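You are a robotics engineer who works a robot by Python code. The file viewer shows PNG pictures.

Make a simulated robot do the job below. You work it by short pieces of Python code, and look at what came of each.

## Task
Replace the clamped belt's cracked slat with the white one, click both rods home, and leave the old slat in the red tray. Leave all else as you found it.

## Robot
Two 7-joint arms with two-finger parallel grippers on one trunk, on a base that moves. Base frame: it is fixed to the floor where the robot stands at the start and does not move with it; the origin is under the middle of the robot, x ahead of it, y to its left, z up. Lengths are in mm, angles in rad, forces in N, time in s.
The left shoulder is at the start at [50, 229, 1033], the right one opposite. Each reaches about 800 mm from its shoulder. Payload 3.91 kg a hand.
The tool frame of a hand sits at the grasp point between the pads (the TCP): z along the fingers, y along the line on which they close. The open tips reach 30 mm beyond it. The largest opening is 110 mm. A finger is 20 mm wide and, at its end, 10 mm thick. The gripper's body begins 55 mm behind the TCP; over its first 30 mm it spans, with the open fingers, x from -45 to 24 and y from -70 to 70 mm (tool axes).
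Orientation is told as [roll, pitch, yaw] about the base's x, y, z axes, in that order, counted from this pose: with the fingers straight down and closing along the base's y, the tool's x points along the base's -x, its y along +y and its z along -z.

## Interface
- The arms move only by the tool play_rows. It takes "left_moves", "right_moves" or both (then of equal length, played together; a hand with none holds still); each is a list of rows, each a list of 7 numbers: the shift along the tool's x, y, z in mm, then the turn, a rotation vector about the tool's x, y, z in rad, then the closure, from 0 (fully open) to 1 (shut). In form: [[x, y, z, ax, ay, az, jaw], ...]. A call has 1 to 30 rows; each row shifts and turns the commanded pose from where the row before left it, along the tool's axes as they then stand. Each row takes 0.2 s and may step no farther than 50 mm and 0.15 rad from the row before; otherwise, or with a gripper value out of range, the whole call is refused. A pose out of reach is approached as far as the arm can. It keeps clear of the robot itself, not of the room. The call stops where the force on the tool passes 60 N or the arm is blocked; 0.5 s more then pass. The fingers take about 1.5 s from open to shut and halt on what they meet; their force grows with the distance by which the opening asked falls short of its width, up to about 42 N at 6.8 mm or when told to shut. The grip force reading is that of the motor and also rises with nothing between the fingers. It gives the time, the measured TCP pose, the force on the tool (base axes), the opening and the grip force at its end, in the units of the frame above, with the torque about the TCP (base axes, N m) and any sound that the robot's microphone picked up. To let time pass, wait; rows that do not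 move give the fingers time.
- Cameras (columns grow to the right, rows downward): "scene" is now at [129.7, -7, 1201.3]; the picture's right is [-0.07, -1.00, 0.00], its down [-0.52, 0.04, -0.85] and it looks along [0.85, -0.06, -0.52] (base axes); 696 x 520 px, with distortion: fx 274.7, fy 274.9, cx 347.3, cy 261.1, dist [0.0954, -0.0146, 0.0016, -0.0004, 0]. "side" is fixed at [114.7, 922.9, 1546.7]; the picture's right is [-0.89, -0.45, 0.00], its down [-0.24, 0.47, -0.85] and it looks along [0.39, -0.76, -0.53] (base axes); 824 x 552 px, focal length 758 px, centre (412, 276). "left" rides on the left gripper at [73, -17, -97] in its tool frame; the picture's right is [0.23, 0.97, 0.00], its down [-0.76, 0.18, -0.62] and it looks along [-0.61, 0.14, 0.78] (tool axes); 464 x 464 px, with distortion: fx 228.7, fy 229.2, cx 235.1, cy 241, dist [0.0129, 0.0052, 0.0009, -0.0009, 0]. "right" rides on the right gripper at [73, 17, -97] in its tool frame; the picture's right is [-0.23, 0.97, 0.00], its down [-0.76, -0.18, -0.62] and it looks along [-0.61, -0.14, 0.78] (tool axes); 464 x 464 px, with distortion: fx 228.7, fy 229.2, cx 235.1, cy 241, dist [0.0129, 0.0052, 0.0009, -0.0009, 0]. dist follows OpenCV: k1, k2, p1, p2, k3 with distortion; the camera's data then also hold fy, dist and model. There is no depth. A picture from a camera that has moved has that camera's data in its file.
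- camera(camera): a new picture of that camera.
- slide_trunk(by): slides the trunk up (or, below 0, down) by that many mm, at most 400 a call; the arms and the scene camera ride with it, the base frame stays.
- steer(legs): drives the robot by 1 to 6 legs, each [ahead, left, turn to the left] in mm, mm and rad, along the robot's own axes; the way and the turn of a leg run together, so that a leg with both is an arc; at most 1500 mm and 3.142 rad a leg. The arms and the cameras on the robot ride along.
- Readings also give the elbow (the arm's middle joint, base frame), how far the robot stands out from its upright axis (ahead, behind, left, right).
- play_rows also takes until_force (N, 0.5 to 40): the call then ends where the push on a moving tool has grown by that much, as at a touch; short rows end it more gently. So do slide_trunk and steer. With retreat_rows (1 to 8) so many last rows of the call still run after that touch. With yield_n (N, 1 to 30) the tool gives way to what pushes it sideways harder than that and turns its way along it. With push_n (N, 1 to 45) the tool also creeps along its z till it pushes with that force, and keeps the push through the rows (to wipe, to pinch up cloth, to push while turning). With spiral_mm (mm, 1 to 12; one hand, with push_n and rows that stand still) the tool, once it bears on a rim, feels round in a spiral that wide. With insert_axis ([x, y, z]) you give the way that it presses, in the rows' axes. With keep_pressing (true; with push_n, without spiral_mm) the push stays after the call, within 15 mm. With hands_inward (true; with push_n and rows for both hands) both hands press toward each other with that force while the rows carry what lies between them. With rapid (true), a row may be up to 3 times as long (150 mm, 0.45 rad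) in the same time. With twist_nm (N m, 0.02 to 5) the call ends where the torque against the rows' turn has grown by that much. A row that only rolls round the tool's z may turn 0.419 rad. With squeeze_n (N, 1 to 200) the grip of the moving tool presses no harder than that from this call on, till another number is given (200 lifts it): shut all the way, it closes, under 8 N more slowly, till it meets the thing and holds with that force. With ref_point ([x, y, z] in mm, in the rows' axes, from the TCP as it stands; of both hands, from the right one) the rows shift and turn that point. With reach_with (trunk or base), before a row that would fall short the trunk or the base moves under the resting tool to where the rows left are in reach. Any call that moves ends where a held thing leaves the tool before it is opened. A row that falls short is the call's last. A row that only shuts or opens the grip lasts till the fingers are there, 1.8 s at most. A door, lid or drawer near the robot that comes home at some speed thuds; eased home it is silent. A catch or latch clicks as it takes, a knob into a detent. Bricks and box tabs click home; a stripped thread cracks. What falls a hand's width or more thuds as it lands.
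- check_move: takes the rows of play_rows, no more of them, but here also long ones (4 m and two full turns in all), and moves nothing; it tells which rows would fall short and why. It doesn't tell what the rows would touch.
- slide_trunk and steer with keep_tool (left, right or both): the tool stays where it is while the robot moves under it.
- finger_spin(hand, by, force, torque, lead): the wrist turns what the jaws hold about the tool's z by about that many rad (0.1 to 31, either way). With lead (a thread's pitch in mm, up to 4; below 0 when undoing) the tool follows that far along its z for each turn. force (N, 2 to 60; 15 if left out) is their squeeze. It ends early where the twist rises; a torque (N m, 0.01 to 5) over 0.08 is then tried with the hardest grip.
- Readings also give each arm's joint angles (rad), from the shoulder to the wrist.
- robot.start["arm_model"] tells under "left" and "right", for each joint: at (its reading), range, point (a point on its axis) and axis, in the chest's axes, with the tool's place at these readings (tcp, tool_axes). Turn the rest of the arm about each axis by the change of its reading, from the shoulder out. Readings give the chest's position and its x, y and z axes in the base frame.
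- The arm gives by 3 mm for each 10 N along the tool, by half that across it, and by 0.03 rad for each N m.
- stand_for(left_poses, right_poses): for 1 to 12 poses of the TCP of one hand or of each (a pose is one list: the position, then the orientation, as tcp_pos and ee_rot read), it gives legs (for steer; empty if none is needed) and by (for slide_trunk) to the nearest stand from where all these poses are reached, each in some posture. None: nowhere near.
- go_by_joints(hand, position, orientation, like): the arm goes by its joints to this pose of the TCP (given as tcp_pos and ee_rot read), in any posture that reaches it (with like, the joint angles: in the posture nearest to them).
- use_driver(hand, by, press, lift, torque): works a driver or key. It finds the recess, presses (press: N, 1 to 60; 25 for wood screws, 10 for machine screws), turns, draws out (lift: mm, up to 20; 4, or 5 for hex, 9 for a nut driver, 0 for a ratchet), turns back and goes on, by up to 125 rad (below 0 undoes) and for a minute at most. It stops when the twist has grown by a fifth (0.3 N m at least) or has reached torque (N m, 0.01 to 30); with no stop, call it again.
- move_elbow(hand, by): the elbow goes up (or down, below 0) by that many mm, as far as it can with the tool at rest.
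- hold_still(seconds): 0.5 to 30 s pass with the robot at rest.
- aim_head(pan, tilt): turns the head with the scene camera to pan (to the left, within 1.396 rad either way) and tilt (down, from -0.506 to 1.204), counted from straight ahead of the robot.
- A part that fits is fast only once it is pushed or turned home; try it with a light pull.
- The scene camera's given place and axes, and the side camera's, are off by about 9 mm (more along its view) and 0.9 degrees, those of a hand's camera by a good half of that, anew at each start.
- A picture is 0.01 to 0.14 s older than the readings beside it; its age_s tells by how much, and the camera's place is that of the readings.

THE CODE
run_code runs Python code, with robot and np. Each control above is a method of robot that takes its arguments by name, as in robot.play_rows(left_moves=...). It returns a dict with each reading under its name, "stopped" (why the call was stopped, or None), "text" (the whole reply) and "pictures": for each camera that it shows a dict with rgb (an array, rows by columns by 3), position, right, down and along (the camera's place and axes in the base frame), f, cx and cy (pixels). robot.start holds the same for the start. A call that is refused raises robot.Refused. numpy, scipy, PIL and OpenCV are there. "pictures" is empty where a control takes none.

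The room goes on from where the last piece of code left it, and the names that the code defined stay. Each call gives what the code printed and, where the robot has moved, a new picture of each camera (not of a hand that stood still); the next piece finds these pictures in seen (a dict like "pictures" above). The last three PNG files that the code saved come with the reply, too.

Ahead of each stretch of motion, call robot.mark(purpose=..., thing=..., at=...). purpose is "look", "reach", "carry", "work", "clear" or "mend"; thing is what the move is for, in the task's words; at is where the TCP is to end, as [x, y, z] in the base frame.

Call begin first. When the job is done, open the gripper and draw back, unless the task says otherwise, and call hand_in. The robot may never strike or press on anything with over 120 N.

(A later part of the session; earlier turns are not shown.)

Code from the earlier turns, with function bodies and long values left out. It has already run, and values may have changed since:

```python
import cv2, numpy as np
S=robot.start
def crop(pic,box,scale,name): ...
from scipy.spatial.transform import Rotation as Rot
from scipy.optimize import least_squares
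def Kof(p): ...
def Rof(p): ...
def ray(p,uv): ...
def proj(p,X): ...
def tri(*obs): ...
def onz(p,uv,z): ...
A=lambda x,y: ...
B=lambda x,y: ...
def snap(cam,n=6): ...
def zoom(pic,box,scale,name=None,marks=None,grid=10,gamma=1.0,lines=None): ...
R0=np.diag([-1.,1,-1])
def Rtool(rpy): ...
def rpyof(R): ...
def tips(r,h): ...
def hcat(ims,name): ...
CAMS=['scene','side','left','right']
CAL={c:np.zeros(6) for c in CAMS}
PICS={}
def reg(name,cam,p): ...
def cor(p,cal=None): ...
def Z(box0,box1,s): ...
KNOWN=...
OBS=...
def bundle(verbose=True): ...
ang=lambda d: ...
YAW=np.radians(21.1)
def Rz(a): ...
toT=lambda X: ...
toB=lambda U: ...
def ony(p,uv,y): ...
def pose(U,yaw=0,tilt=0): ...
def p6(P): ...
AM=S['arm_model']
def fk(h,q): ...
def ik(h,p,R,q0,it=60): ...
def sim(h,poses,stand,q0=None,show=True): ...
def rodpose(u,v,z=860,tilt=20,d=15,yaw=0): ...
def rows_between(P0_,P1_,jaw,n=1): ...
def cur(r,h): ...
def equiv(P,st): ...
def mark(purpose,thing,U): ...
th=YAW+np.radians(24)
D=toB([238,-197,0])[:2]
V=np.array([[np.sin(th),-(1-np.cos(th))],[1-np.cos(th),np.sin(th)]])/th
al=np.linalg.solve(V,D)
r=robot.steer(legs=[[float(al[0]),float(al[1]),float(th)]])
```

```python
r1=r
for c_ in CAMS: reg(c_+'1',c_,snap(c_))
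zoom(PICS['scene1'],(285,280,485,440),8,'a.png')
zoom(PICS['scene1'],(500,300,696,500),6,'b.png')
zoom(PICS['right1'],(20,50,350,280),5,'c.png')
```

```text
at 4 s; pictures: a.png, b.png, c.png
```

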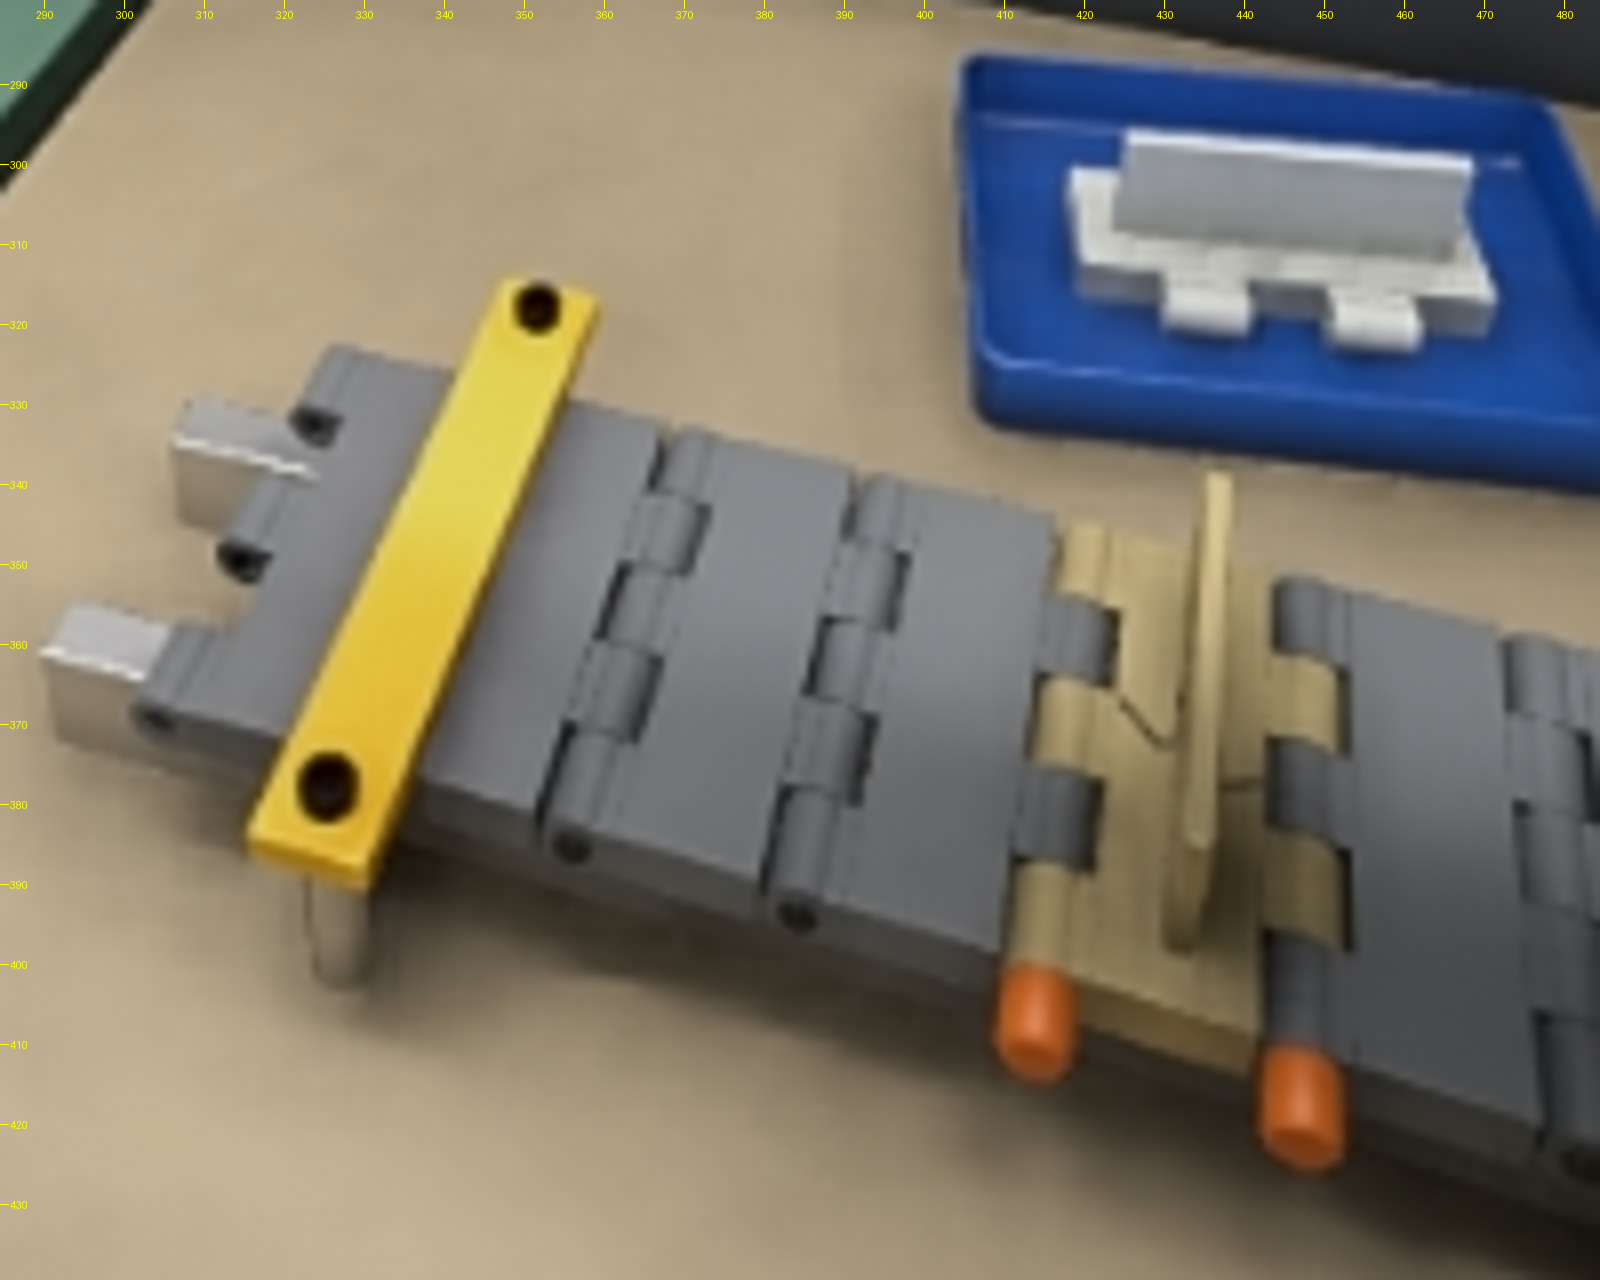

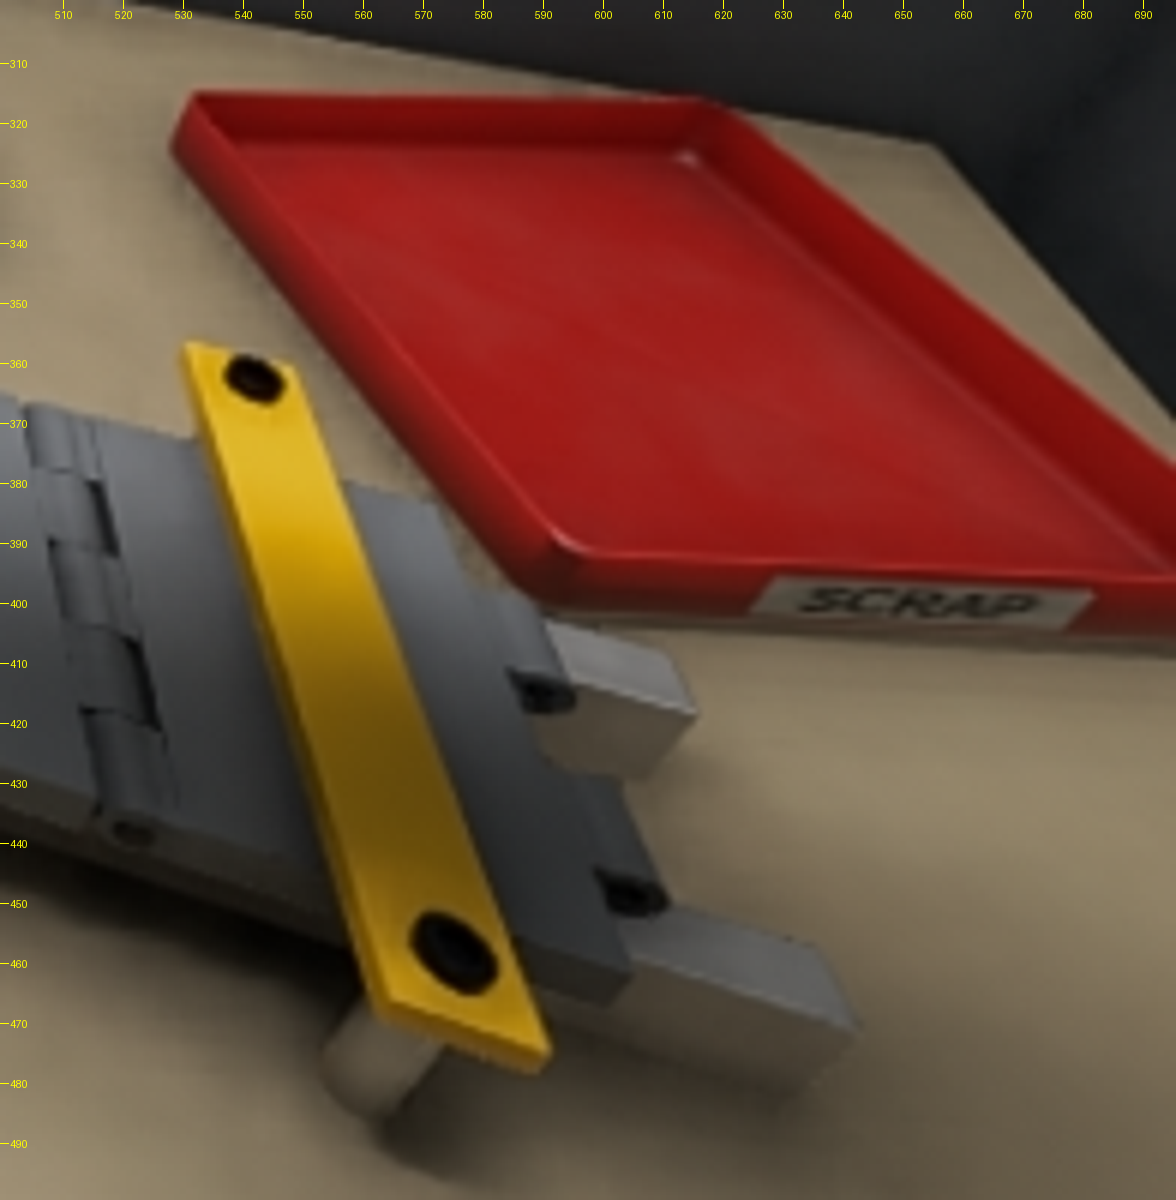

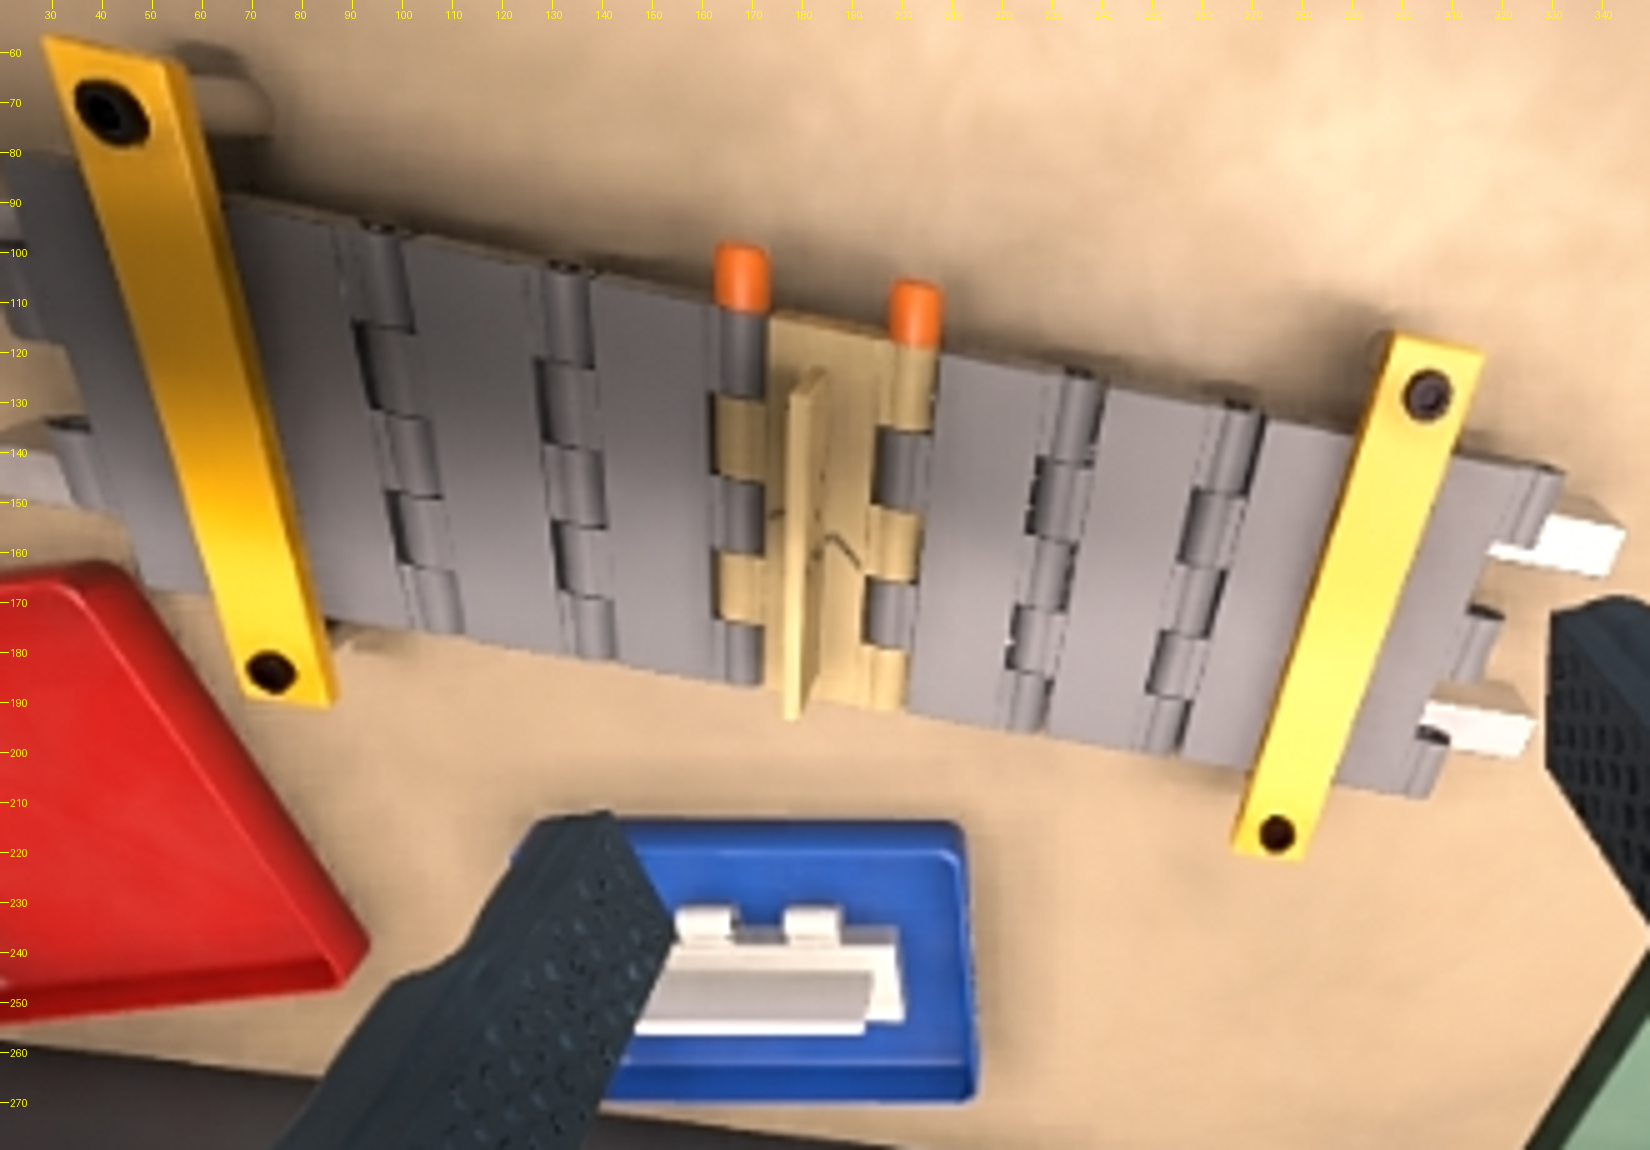

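```python
zoom(PICS['left1'],(0,0,130,170),6,'a.png')
zoom(PICS['right1'],(120,90,250,205),10,'b.png')
zoom(PICS['side0'],(180,175,345,255),8,'c.png')
```

```text
at 4 s; pictures: a.png, b.png, c.png
```

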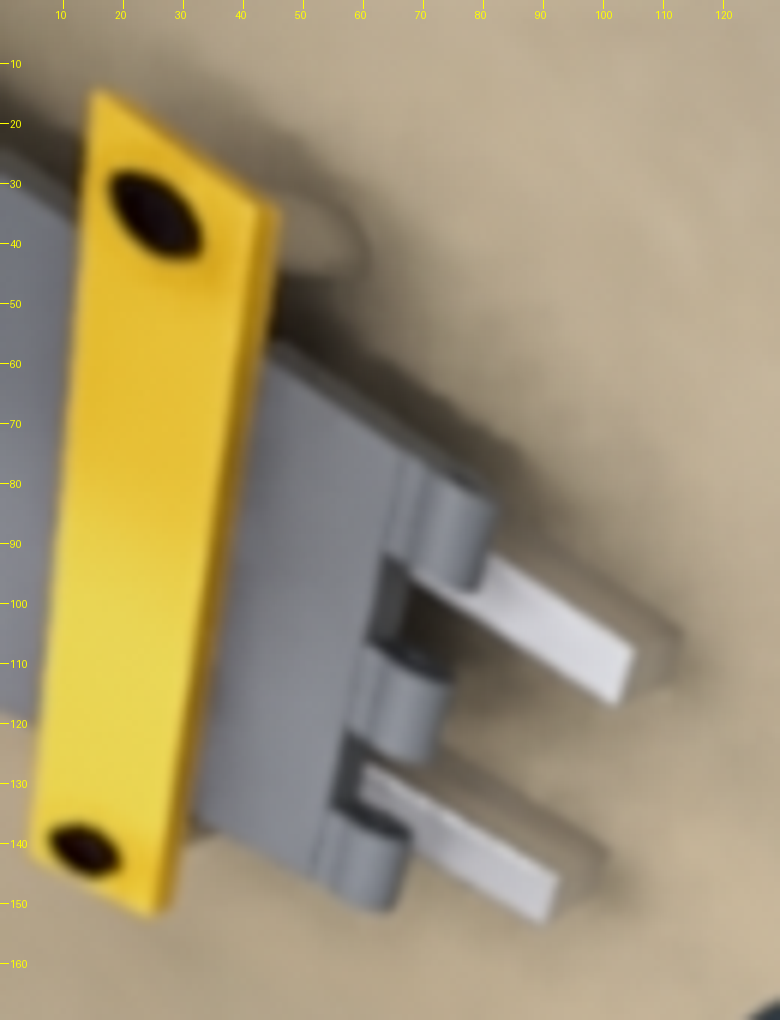

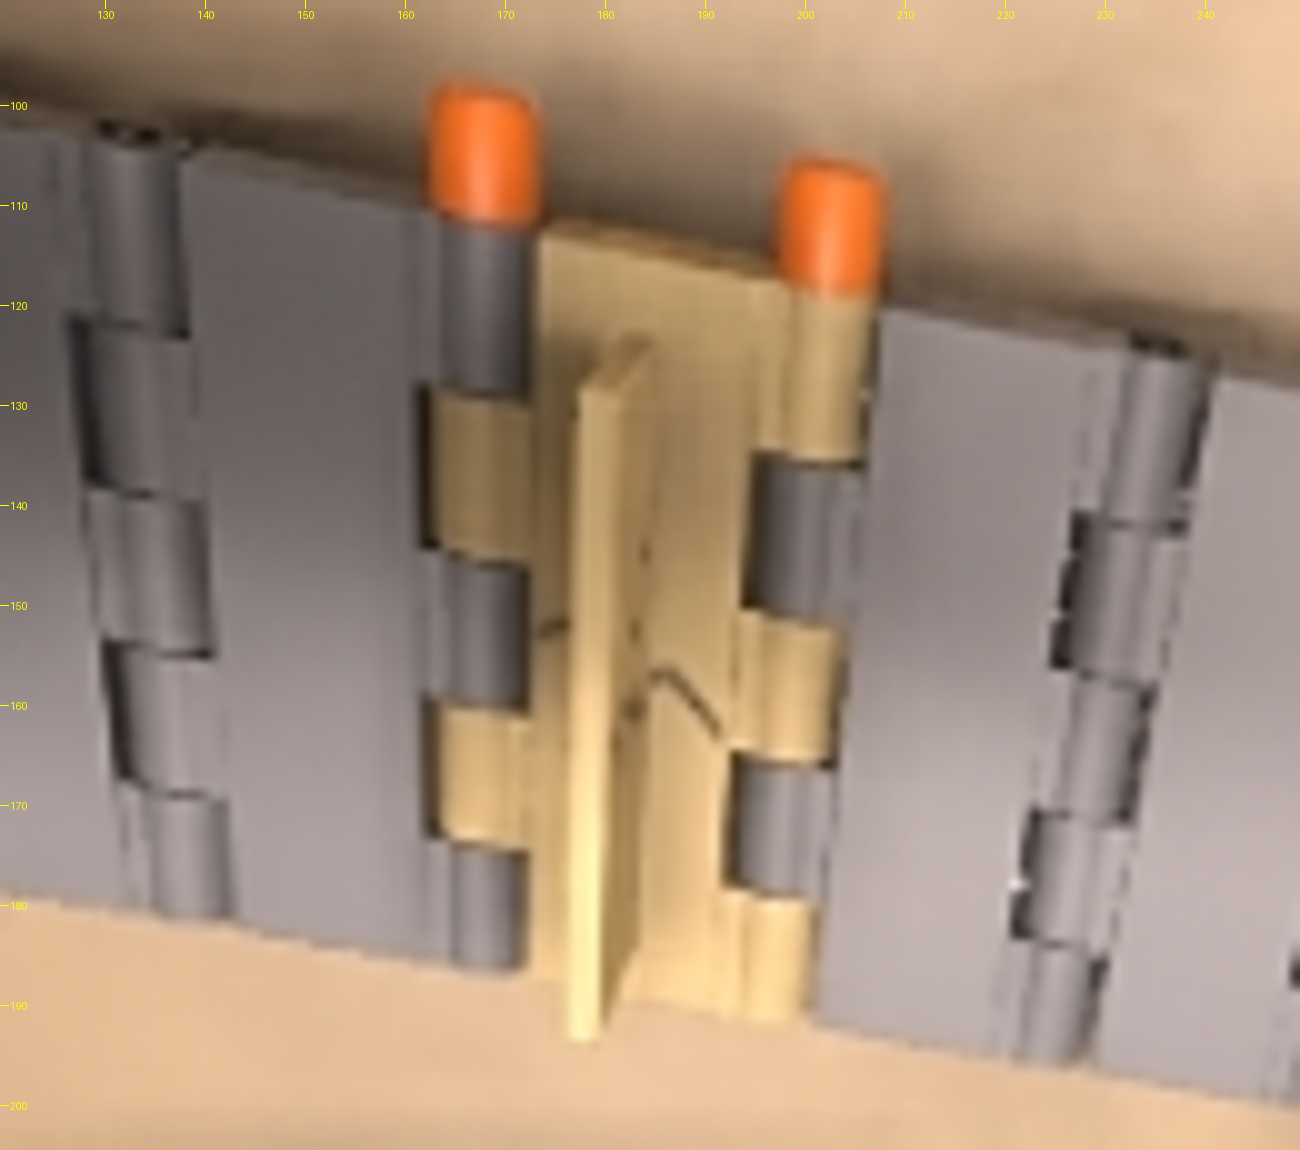

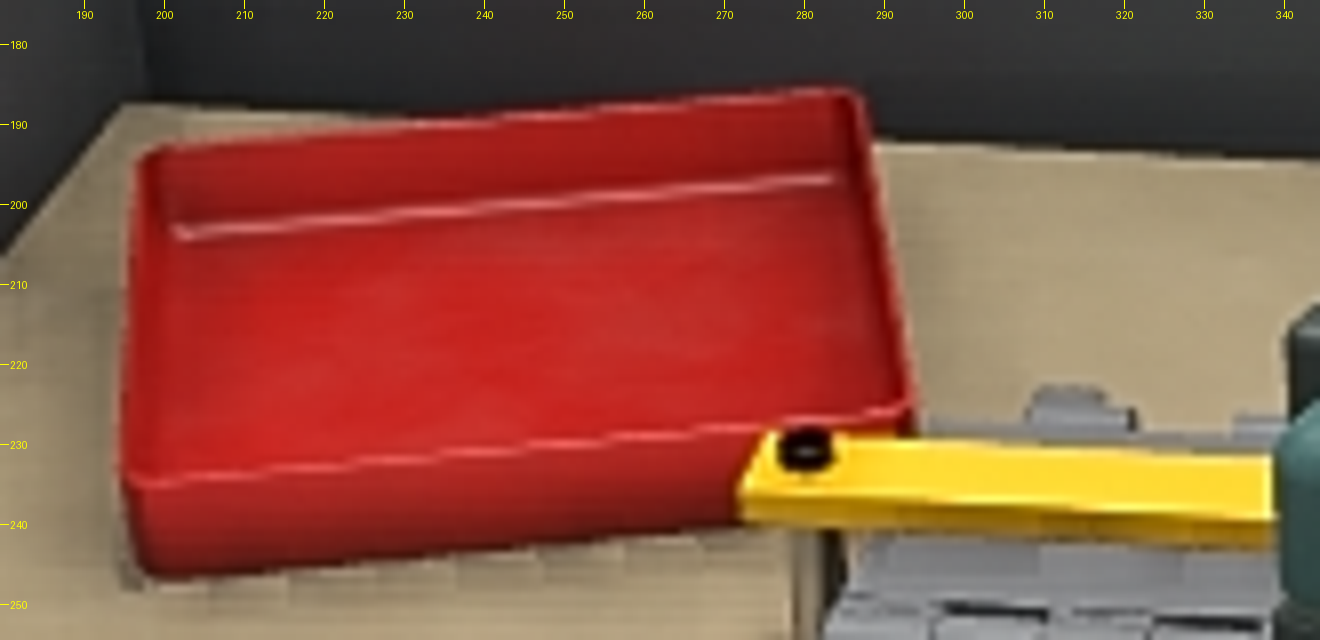

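```python
def add(pic,f,**kw):
    for k,v in kw.items(): OBS.setdefault(k,[]).append((pic,f(*v)))
add('scene1',Z(285,280,8),boltLn=(327,785),boltLf=(538,305),yLn1=(248,832),yLn2=(365,866),yLf1=(501,276),yLf2=(601,298),rn1=(37,653),rn2=(72,600),rf1=(168,441),rf2=(193,397),rnb=(57,742),
 finf=(1220,474),finn=(1199,845),finnb=(1181,950),wfinL=(1127,135),wfinR=(1473,162),wc1=(1080,260),wc2=(1496,297),holeL1=(796,913),holeL2=(570,845),holeL4=(155,715))
add('scene1',Z(500,300,6),boltRn=(457,951),boltRf=(256,378),yRf2=(187,341),yRf1=(293,363),yRn2=(390,1002),yRn1=(552,1050),rRn1=(862,1025),rRf1=(698,713))
add('right1',Z(20,50,5),boltRn=(108,112),boltRf=(269,673),yRn1=(41,33),yRn2=(165,61),yRf1=(243,697),yRf2=(328,708),boltLn=(1428,396),boltLf=(1277,836),yLn2=(1394,334),yLn1=(1486,353),yLf2=(1233,852),yLf1=(1302,862),
 rn1=(1626,528),rn2=(1607,577),rf1=(1538,716),rf2=(1521,758),wfinL=(864,1028),wc1=(895,945))
add('right1',Z(120,90,10),finf=(584,1041),finn=(601,391),finnb=(636,338),holeL1=(1160,343),holeR1=(130,131))
add('left1',Z(0,0,6),boltLn=(151,214),boltLf=(82,851),yLn2=(93,88),yLn1=(260,206),yLf2=(27,851),yLf1=(152,919),rn1=(635,650),rn2=(616,708),rf1=(560,878),rf2=(543,926),rnb=(684,632))
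add('side0',Z(180,175,8),boltRf=(806,445),yRf2=(738,489),yRf1=(768,431))
add('scene0',Z(160,205,9),holeL1=(980,640),holeL2=(763,698),holeL4=(268,822))
add('scene0',lambda x,y:(x,y),boltRn=(370.4,245.3),holeR1=(331,259.2))
OBS={k:v for k,v in OBS.items() if k not in('tc','tc2')}
from scipy.sparse import lil_matrix
PP={}
def cor(p,cal=None,pp=None):
    name=p if isinstance(p,str) else None
    if name: p=PICS[p]
    e=(cal or CAL)[p['cam']]+(pp if pp is not None else PP).get(name,np.zeros(6)); R=Rof(p); q=dict(p)
    q['position']=np.array(p['position'])+R@e[:3]; R2=R@cv2.Rodrigues(e[3:].copy())[0]
    q['right'],q['down'],q['along']=R2.T; return q
def bundle():
    names=[n for n in OBS if len(OBS[n])>1]
    used=sorted({p for n in names for p,_ in OBS[n]}|{k[0] for k in KNOWN})
    X0=[tri(*[(cor(p),uv) for p,uv in OBS[n]])[0] for n in names]
    x0=np.concatenate([np.concatenate([CAL[c] for c in CAMS]),np.concatenate([PP.get(p,np.zeros(6)) for p in used]),np.ravel(X0)])
    sig={'scene':[6,6,9,.011,.011,.011],'side':[6,6,9,.011,.011,.011],'left':[3,3,5,.006,.006,.006],'right':[3,3,5,.006,.006,.006]}
    per={p:([i for i,n in enumerate(names) for q,_ in OBS[n] if q==p],np.array([uv for n in names for q,uv in OBS[n] if q==p]).reshape(-1,2),[k for k in KNOWN if k[0]==p]) for p in used}
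    o=24+6*len(used)
    def f(x,lab=None):
        cal={c:x[6*i:6*i+6] for i,c in enumerate(CAMS)};pp={p:x[24+6*i:30+6*i] for i,p in enumerate(used)};X=x[o:].reshape(-1,3);res=[]
        for p in used:
            idx,uv,kn=per[p];cp=cor(p,cal,pp)
            Y=np.vstack([X[idx]]+[k[1] for k in kn]);U=np.vstack([uv]+[k[2] for k in kn]);s=np.array([.4]*len(idx)+[k[3] for k in kn])
            e=proj(cp,Y)-U;res.append((e/s[:,None]).ravel())
            res.append(pp[p]/np.array([.5,.5,.5,.001,.001,.001])*(50 if PICS[p]['cam']=='side' else 1))
            if lab is not None: lab+=[(n,p,ee) for n,ee in zip([names[i] for i in idx]+['known']*len(kn),e)]
        for c in CAMS: res.append(cal[c]/sig[c])
        return np.concatenate(res)
    s=least_squares(f,x0,x_scale='jac',loss='soft_l1',f_scale=2,max_nfev=40)
    for i,c in enumerate(CAMS): CAL[c]=s.x[6*i:6*i+6]; print(c,CAL[c][:3],np.degrees(CAL[c][3:]))
    for i,p in enumerate(used): PP[p]=s.x[24+6*i:30+6*i]
    lab=[];f(s.x,lab)
    print('rms',np.sqrt(np.mean([c**2 for a,b,c in lab])),[ (a,b,np.round(c,1).tolist()) for a,b,c in lab if np.linalg.norm(c)>1])
    return dict(zip(names,s.x[o:].reshape(-1,3)))
PT=bundle()
for k,v in PT.items(): print(k,toT(v).round(1))
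print([ang(PT[a_]-PT[b_])-90 for a_,b_ in[('boltLn','boltRn'),('boltLf','boltRf'),('yLn1','yRn1'),('yLf1','yRf1')]])
print(toT(onz(cor('right1'),Z(120,90,10)(487,88),861)),toT(onz(cor('right1'),Z(120,90,10)(484,226),868)),toT(onz(cor('right1'),Z(120,90,10)(833,162),861)),toT(onz(cor('right1'),Z(120,90,10)(830,296),868)))
```

```text
scene [ 5.244 -9.719 -6.576] [-0.136  0.444  1.118]
side [ 4.511  0.998 -4.342] [-0.014  0.422 -0.073]
left [ 2.201  2.92  -3.235] [-0.132 -0.11  -0.089]
right [-0.185  1.55   8.5  ] [ 0.064  0.177 -0.314]
rms 0.35025163503921164 [('yLn1', 'left0', [-1.4, -0.2]), ('known', 'left0', [1.2, -1.1]), ('known', 'left0', [1.3, 0.5]), ('known', 'left0', [-0.9, 0.6]), ('known', 'right0', [-1.6, -0.0]), ('known', 'right0', [-1.6, 1.4]), ('known', 'scene0', [-0.8, -0.7]), ('known', 'scene0', [1.2, 0.1]), ('known', 'scene0', [-1.9, 0.5])]
boltLn [637.2 -17.1 883.1]
boltLf [791.4 -16.9 883.4]
yLn1 [624.5  -2.7 877.5]
yLn2 [624.6 -30.9 878.1]
yLf1 [803.9  -2.5 879. ]
yLf2 [804.  -30.9 879. ]
rn1 [669.5  74.9 852.1]
rn2 [686.4  74.9 852.9]
rf1 [741.2  74.9 852.6]
rf2 [758.1  74.8 853. ]
rnb [670.4  74.6 819.6]
finf [ 764.2 -194.5  906.6]
finn [ 664.3 -194.4  907. ]
finnb [ 665.8 -195.7  869.6]
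wfinL [ 923.9 -165.   877.4]
wfinR [ 941.9 -262.6  877.3]
wc1 [ 905.8 -157.2  839.8]
wc2 [ 927.9 -275.1  839.7]
headL [ 638.8 -168.2  863.5]
headR [ 638.2 -218.8  864.7]
holeL1 [ 653.6 -118.3  862. ]
holeL2 [654.1 -67.3 861.1]
holeL4 [656.2  35.6 860.9]
boltRn [ 637.5 -373.2  883. ]
boltRf [ 791.4 -372.9  883.5]
yRf2 [ 804.4 -359.5  878.6]
yRf1 [ 804.3 -385.9  879.9]
yRn2 [ 624.6 -359.4  877.5]
yRn1 [ 624.9 -386.   879.6]
holeR1 [ 653.8 -270.8  862.3]
[np.float64(21.1567133395191), np.float64(21.092294601481697), np.float64(21.14999110179852), np.float64(21.159735649453083)]
[ 638.907 -220.173  861.   ] [ 655.344 -219.113  868.   ] [ 638.886 -170.104  861.   ] [ 655.147 -168.308  868.   ]
at 4 s; pictures: none, as the robot has not moved
```

```python
YAW=np.radians(21.14)
from scipy.interpolate import CubicSpline, PchipInterpolator
CMD={h:cur(r1,h) for h in('left','right')}
JAW={'left':0.,'right':0.}
J=lambda w:1-w/110.
def path(h,wps,n,jaw=None,ease=True,jspan=(0,1),pad=0,pre=0):
    P=[CMD[h]]+list(wps);X=np.array([p[0] for p in P]);Ra=P[0][1]
    RV=np.array([Rot.from_matrix(p[1]@Ra.T).as_rotvec() for p in P])
    d=np.r_[0,np.cumsum(np.maximum(np.linalg.norm(np.diff(X,axis=0),axis=1),200*np.linalg.norm(np.diff(RV,axis=0),axis=1))+1e-6)];d/=d[-1]
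    fx=PchipInterpolator(d,X);fr=PchipInterpolator(d,RV)
    t=np.linspace(0,1,n+1);s=(.35*t+.65*(1-np.cos(np.pi*t))/2) if ease else t
    ps=[(fx(a),Rot.from_rotvec(fr(a)).as_matrix()@Ra) for a in s]
    j0=JAW[h];j1=j0 if jaw is None else jaw;rows=[[0,0,0,0,0,0,float(j0)]]*pre
    for i in range(n):
        a=np.clip((t[i+1]-jspan[0])/(jspan[1]-jspan[0]),0,1)
        rows=rows+rows_between(ps[i],ps[i+1],float(j0+(j1-j0)*a))
    return rows+[[0,0,0,0,0,0,float(j1)]]*pad
def still(h,n,jaw=None): return [[0,0,0,0,0,0,float(JAW[h] if jaw is None else jaw)]]*n
def apply(P,rows):
    p,R=P
    for w in rows: p=p+R@np.array(w[:3]);R=R@Rot.from_rotvec(w[3:6]).as_matrix()
    return p,R
def rotT(R): return np.degrees(Rot.from_matrix(Rz(YAW).T@R@R0.T).as_euler('xyz'))
LOG=[]
def show(r,hs=('left','right')):
    print('t',r['clock'],'stopped',r['stopped'],{k:v for k,v in r.items() if k not in S and k!='pictures'})
    for h in hs:
        if h+'_tcp_pos' not in r: continue
        p,R=cur(r,h)
        print(' ',h,toT(p).round(1),rotT(R).round(2),'cmd',toT(CMD[h][0]).round(1),rotT(CMD[h][1]).round(2),'F',toT(r[h+'_ft_force']).round(1),'T',toT(r[h+'_wrist_torque']).round(2),'w',r[h+'_grip_width'],r[h+'_grip_force'],'elb',toT(r[h+'_elbow']).round())
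    extra=[l for l in r['text'].split('\n') if l.split(':')[0] not in r]
    if extra: print('  ',extra)
def play(left=None,right=None,**kw):
    global r
    a={}
    if left: a['left_moves']=left
    if right: a['right_moves']=right
    r=robot.play_rows(**a,**kw)
    for h,rows in(('left',left),('right',right)):
        if rows:
            CMD[h]=cur(r,h) if r['stopped'] else apply(CMD[h],rows);JAW[h]=rows[-1][6]
    LOG.append((dict(CMD),{k:v for k,v in r.items() if k!='pictures'}))
    show(r,[h for h,x in(('left',left),('right',right)) if x]);return r
lr=path('left',[pose([615,-205,960])],15,J(38))
rr=path('right',[pose([790,-190,1070],8),pose([835,-225,985])],9,J(30),pad=6)
print(np.abs(np.linalg.norm(np.array(lr)[:,:3],axis=1)).max(),np.abs(np.linalg.norm(np.array(rr)[:,:3],axis=1)).max())
ck=robot.check_move(left_moves=lr,right_moves=rr)['text'];print(ck)
if 'every row' in ck:
    mark('reach','right rod of the cracked slat',[642,-220,873])
    play(lr,rr);print(r['text'])
```

```text
45.606891776714576 41.51007091394085
every row is in reach
t 7.8 stopped None {"left joints allow a turn about the tool's z of": [1.047, -3.84], "right joints allow a turn about the tool's z of": [5.061, -0.873]}
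  left [ 614.9 -202.3  959.2] [0.23 0.   0.23] cmd [ 615. -205.  960.] [-0.  0.  0.] F [-0.2 -0.8  0. ] T [0.02 0.02 0.01] w 37.8 0.1 elb [ 493.   67. 1202.]
  right [ 836.3 -225.6  986. ] [ 0.34 -0.06  0.12] cmd [ 835. -225.  985.] [-0.  0.  0.] F [ 0.6 -0.1  0.2] T [-0.02 -0.02 -0.01] w 29.6 0.0 elb [ 667. -474. 1165.]
clock: 7.8
left_tcp_pos: [646.5, 33.1, 959.2]
left_ee_rot: [0.004, 0.0, 0.373]
left_ft_force: [0.1, -0.8, 0.0]
left_wrist_torque: [0.01, 0.02, 0.01]
left_grip_width: 37.8
left_grip_force: 0.1
left_joint angles: [1.805, -0.23, -1.737, 1.426, -1.309, 1.395, -1.927]
left_elbow: [436.1, 240.4, 1202.2]
right_tcp_pos: [861.4, 91.2, 986.0]
right_ee_rot: [0.006, -0.001, 0.371]
right_ft_force: [0.6, 0.1, 0.2]
right_wrist_torque: [-0.01, -0.02, -0.01]
right_grip_width: 29.6
right_grip_force: 0.0
right_joint angles: [1.717, 0.756, -1.665, 1.393, -1.466, 1.592, -2.107]
right_elbow: [792.8, -201.9, 1165.0]
left joints allow a turn about the tool's z of: [1.047, -3.84]
right joints allow a turn about the tool's z of: [5.061, -0.873]
trunk travel left (down, up): [-352.0, 151.0]
robot x, y, heading: [289.6, -97.7, 0.774]
stands out: [588.0, 295.0, 295.0, 492.0]
chest position: [288.0, -96.7, 1131.7]
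chest axes: [[0.716, 0.6981, 0.0], [-0.6981, 0.716, 0.0], [0.0, -0.0001, 1.0]]
head pan, tilt: [-0.068, 0.552]
at 8 s; pictures: scene, right, left, side
```

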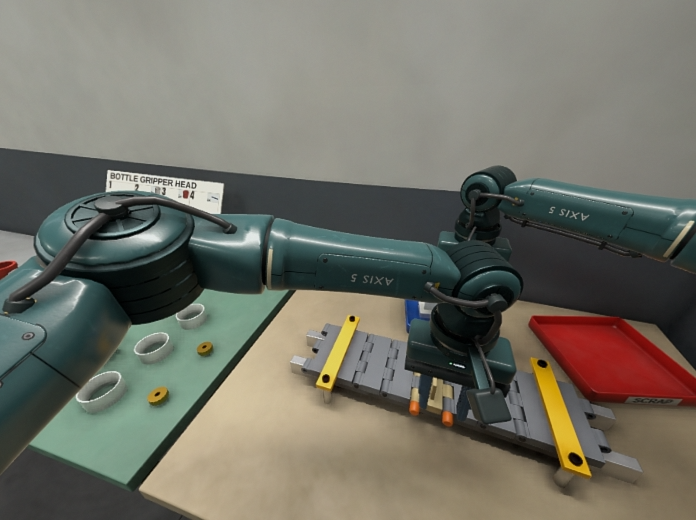

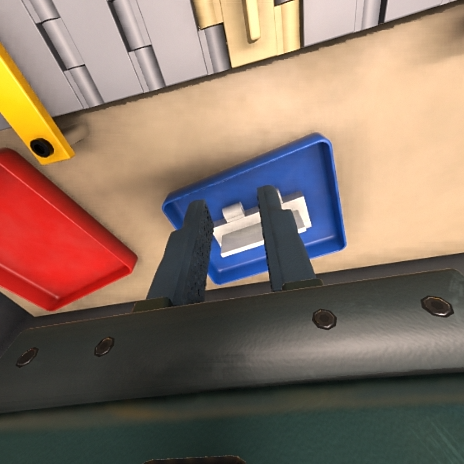

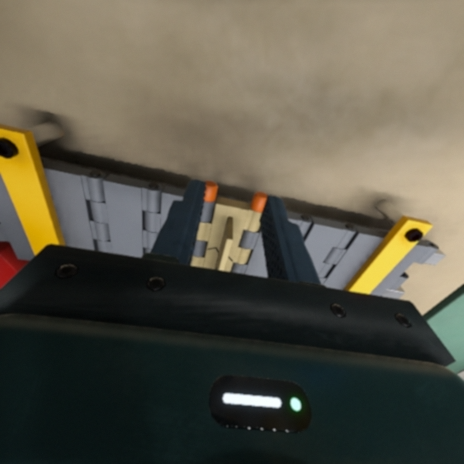

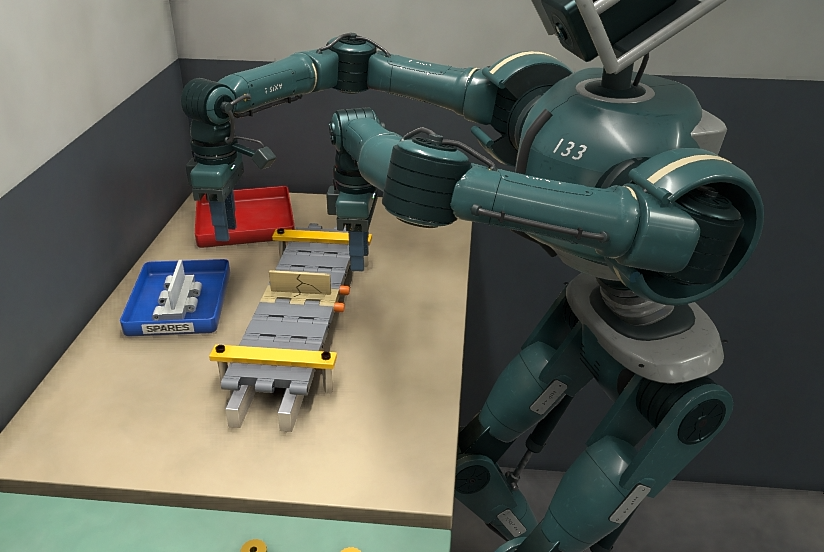

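```python
r2=r
for c_ in CAMS: reg(c_+'2',c_,snap(c_))
allp=np.array(list(PT.values()))
tp=np.vstack([tips(r2,'left'),tips(r2,'right')])
zoom(PICS['left2'],(0,110,230,290),7,'a.png',marks=proj(cor('left2'),np.vstack([allp,tp[:8]])))
zoom(PICS['left2'],(215,160,455,310),7,'b.png',marks=proj(cor('left2'),np.vstack([allp,tp[:8]])))
zoom(PICS['right2'],(0,0,400,260),4,'c.png',marks=proj(cor('right2'),np.vstack([allp,tp[8:]])),grid=20)
```

```text
at 8 s; pictures: a.png, b.png, c.png
```

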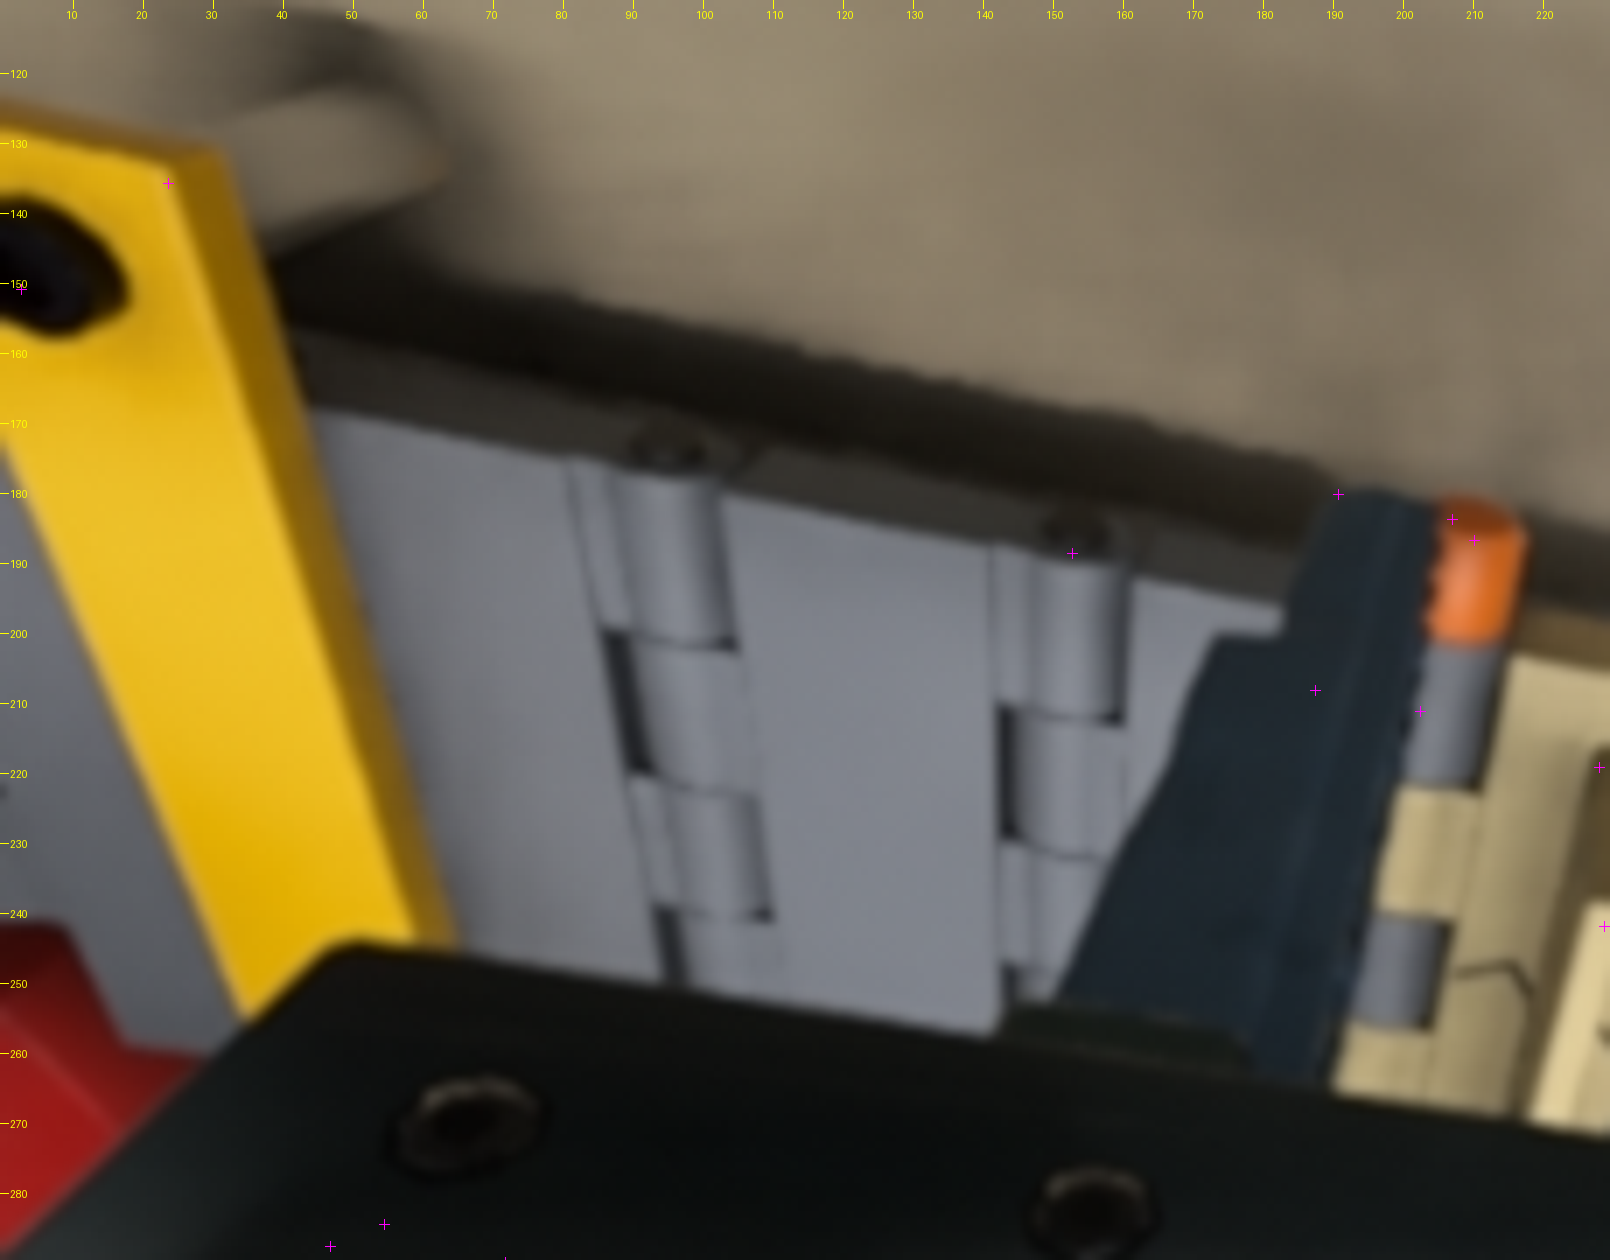

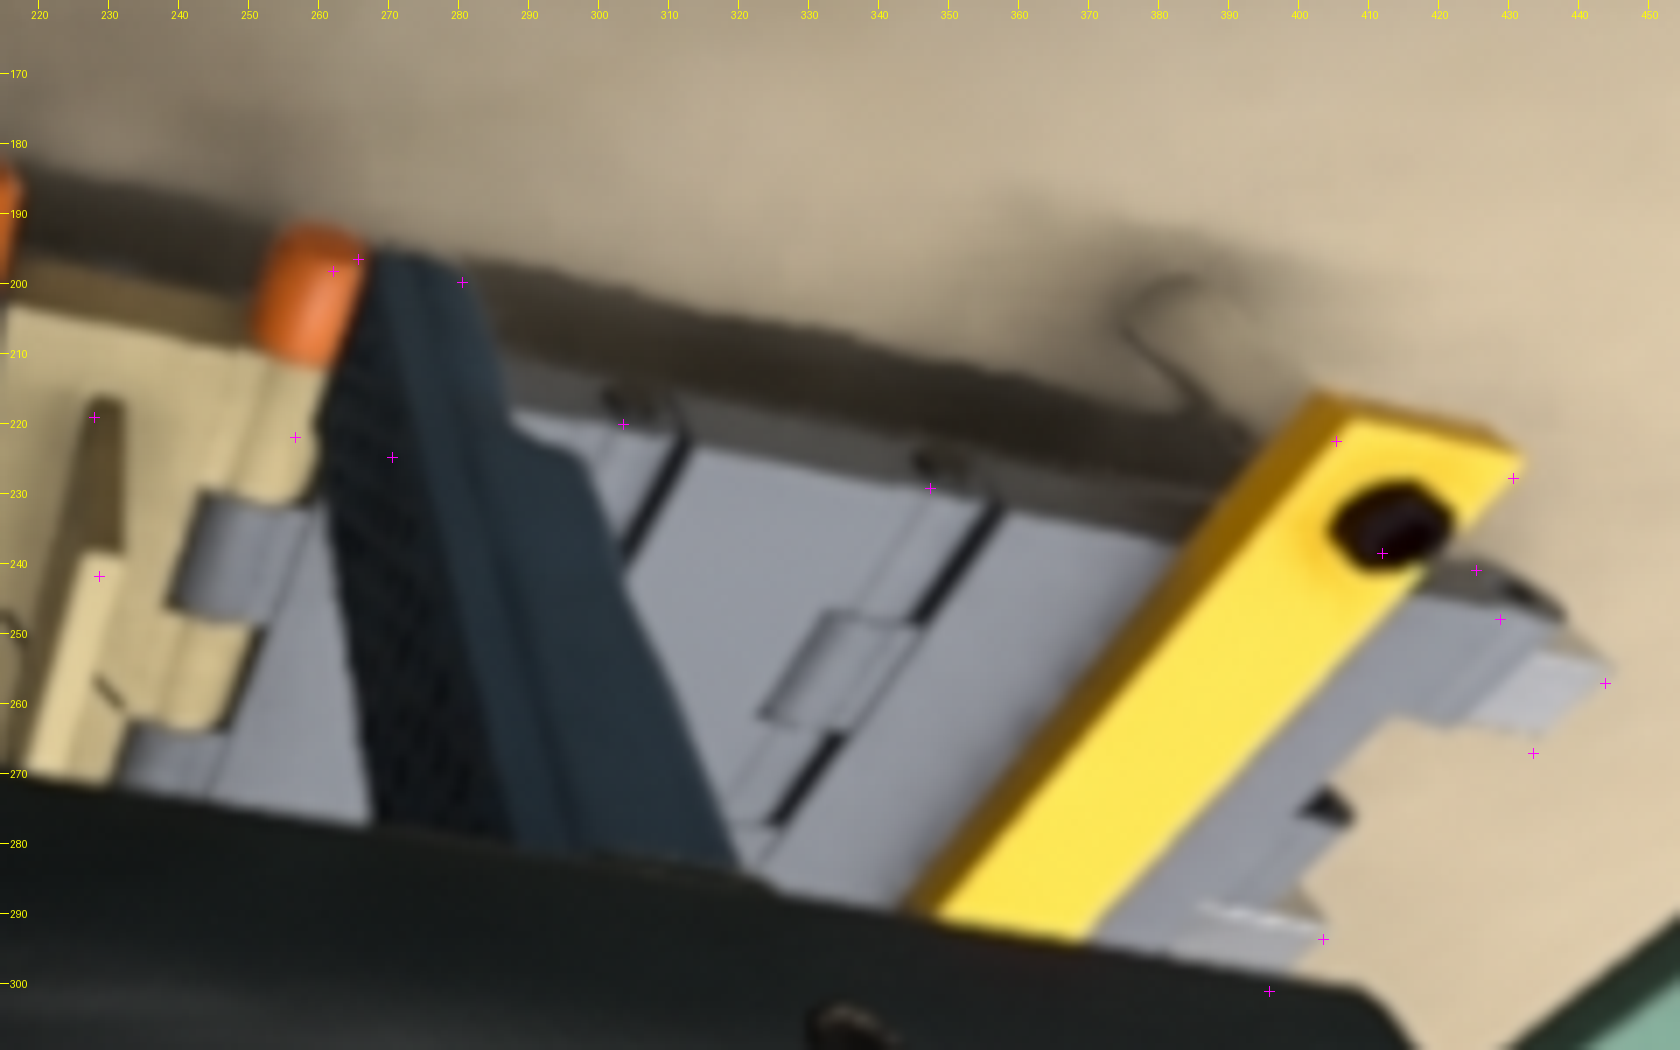

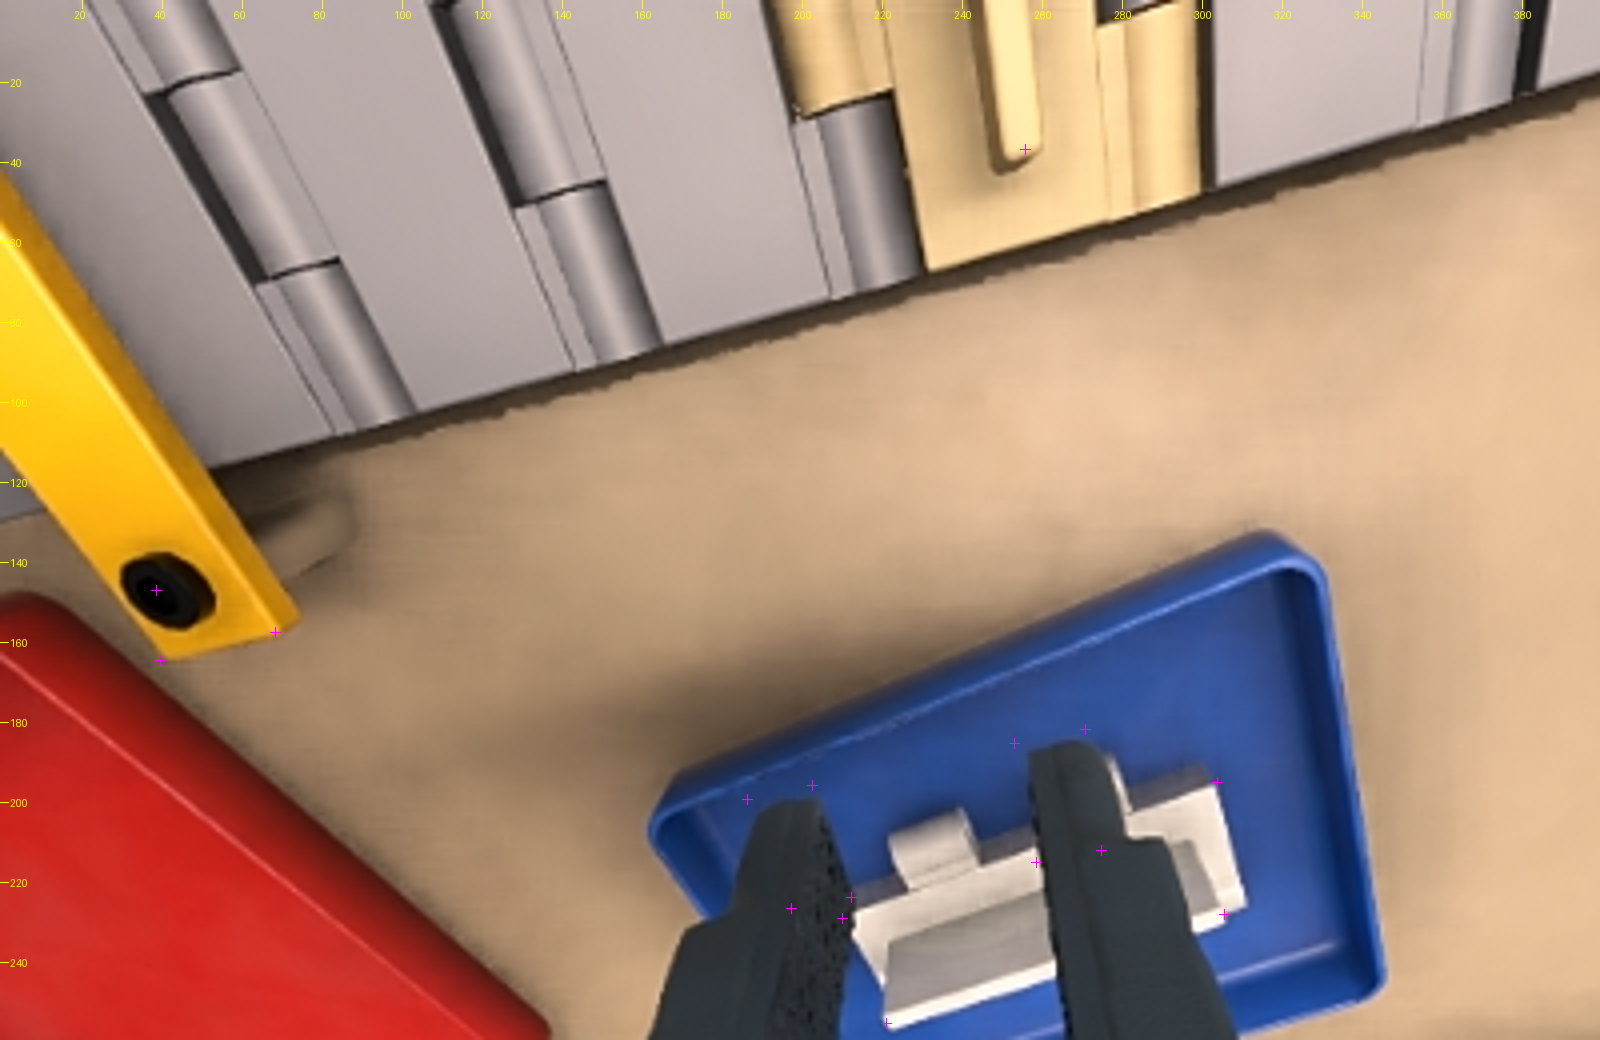

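```python
zoom(PICS['side2'],(200,210,385,325),8,'a.png',marks=proj(cor('side2'),np.vstack([allp,tp])))
zoom(PICS['scene2'],(395,365,485,440),12,'b.png',marks=proj(cor('scene2'),np.vstack([allp,tp])),gamma=.7)
```

```text
at 8 s; pictures: a.png, b.png
```

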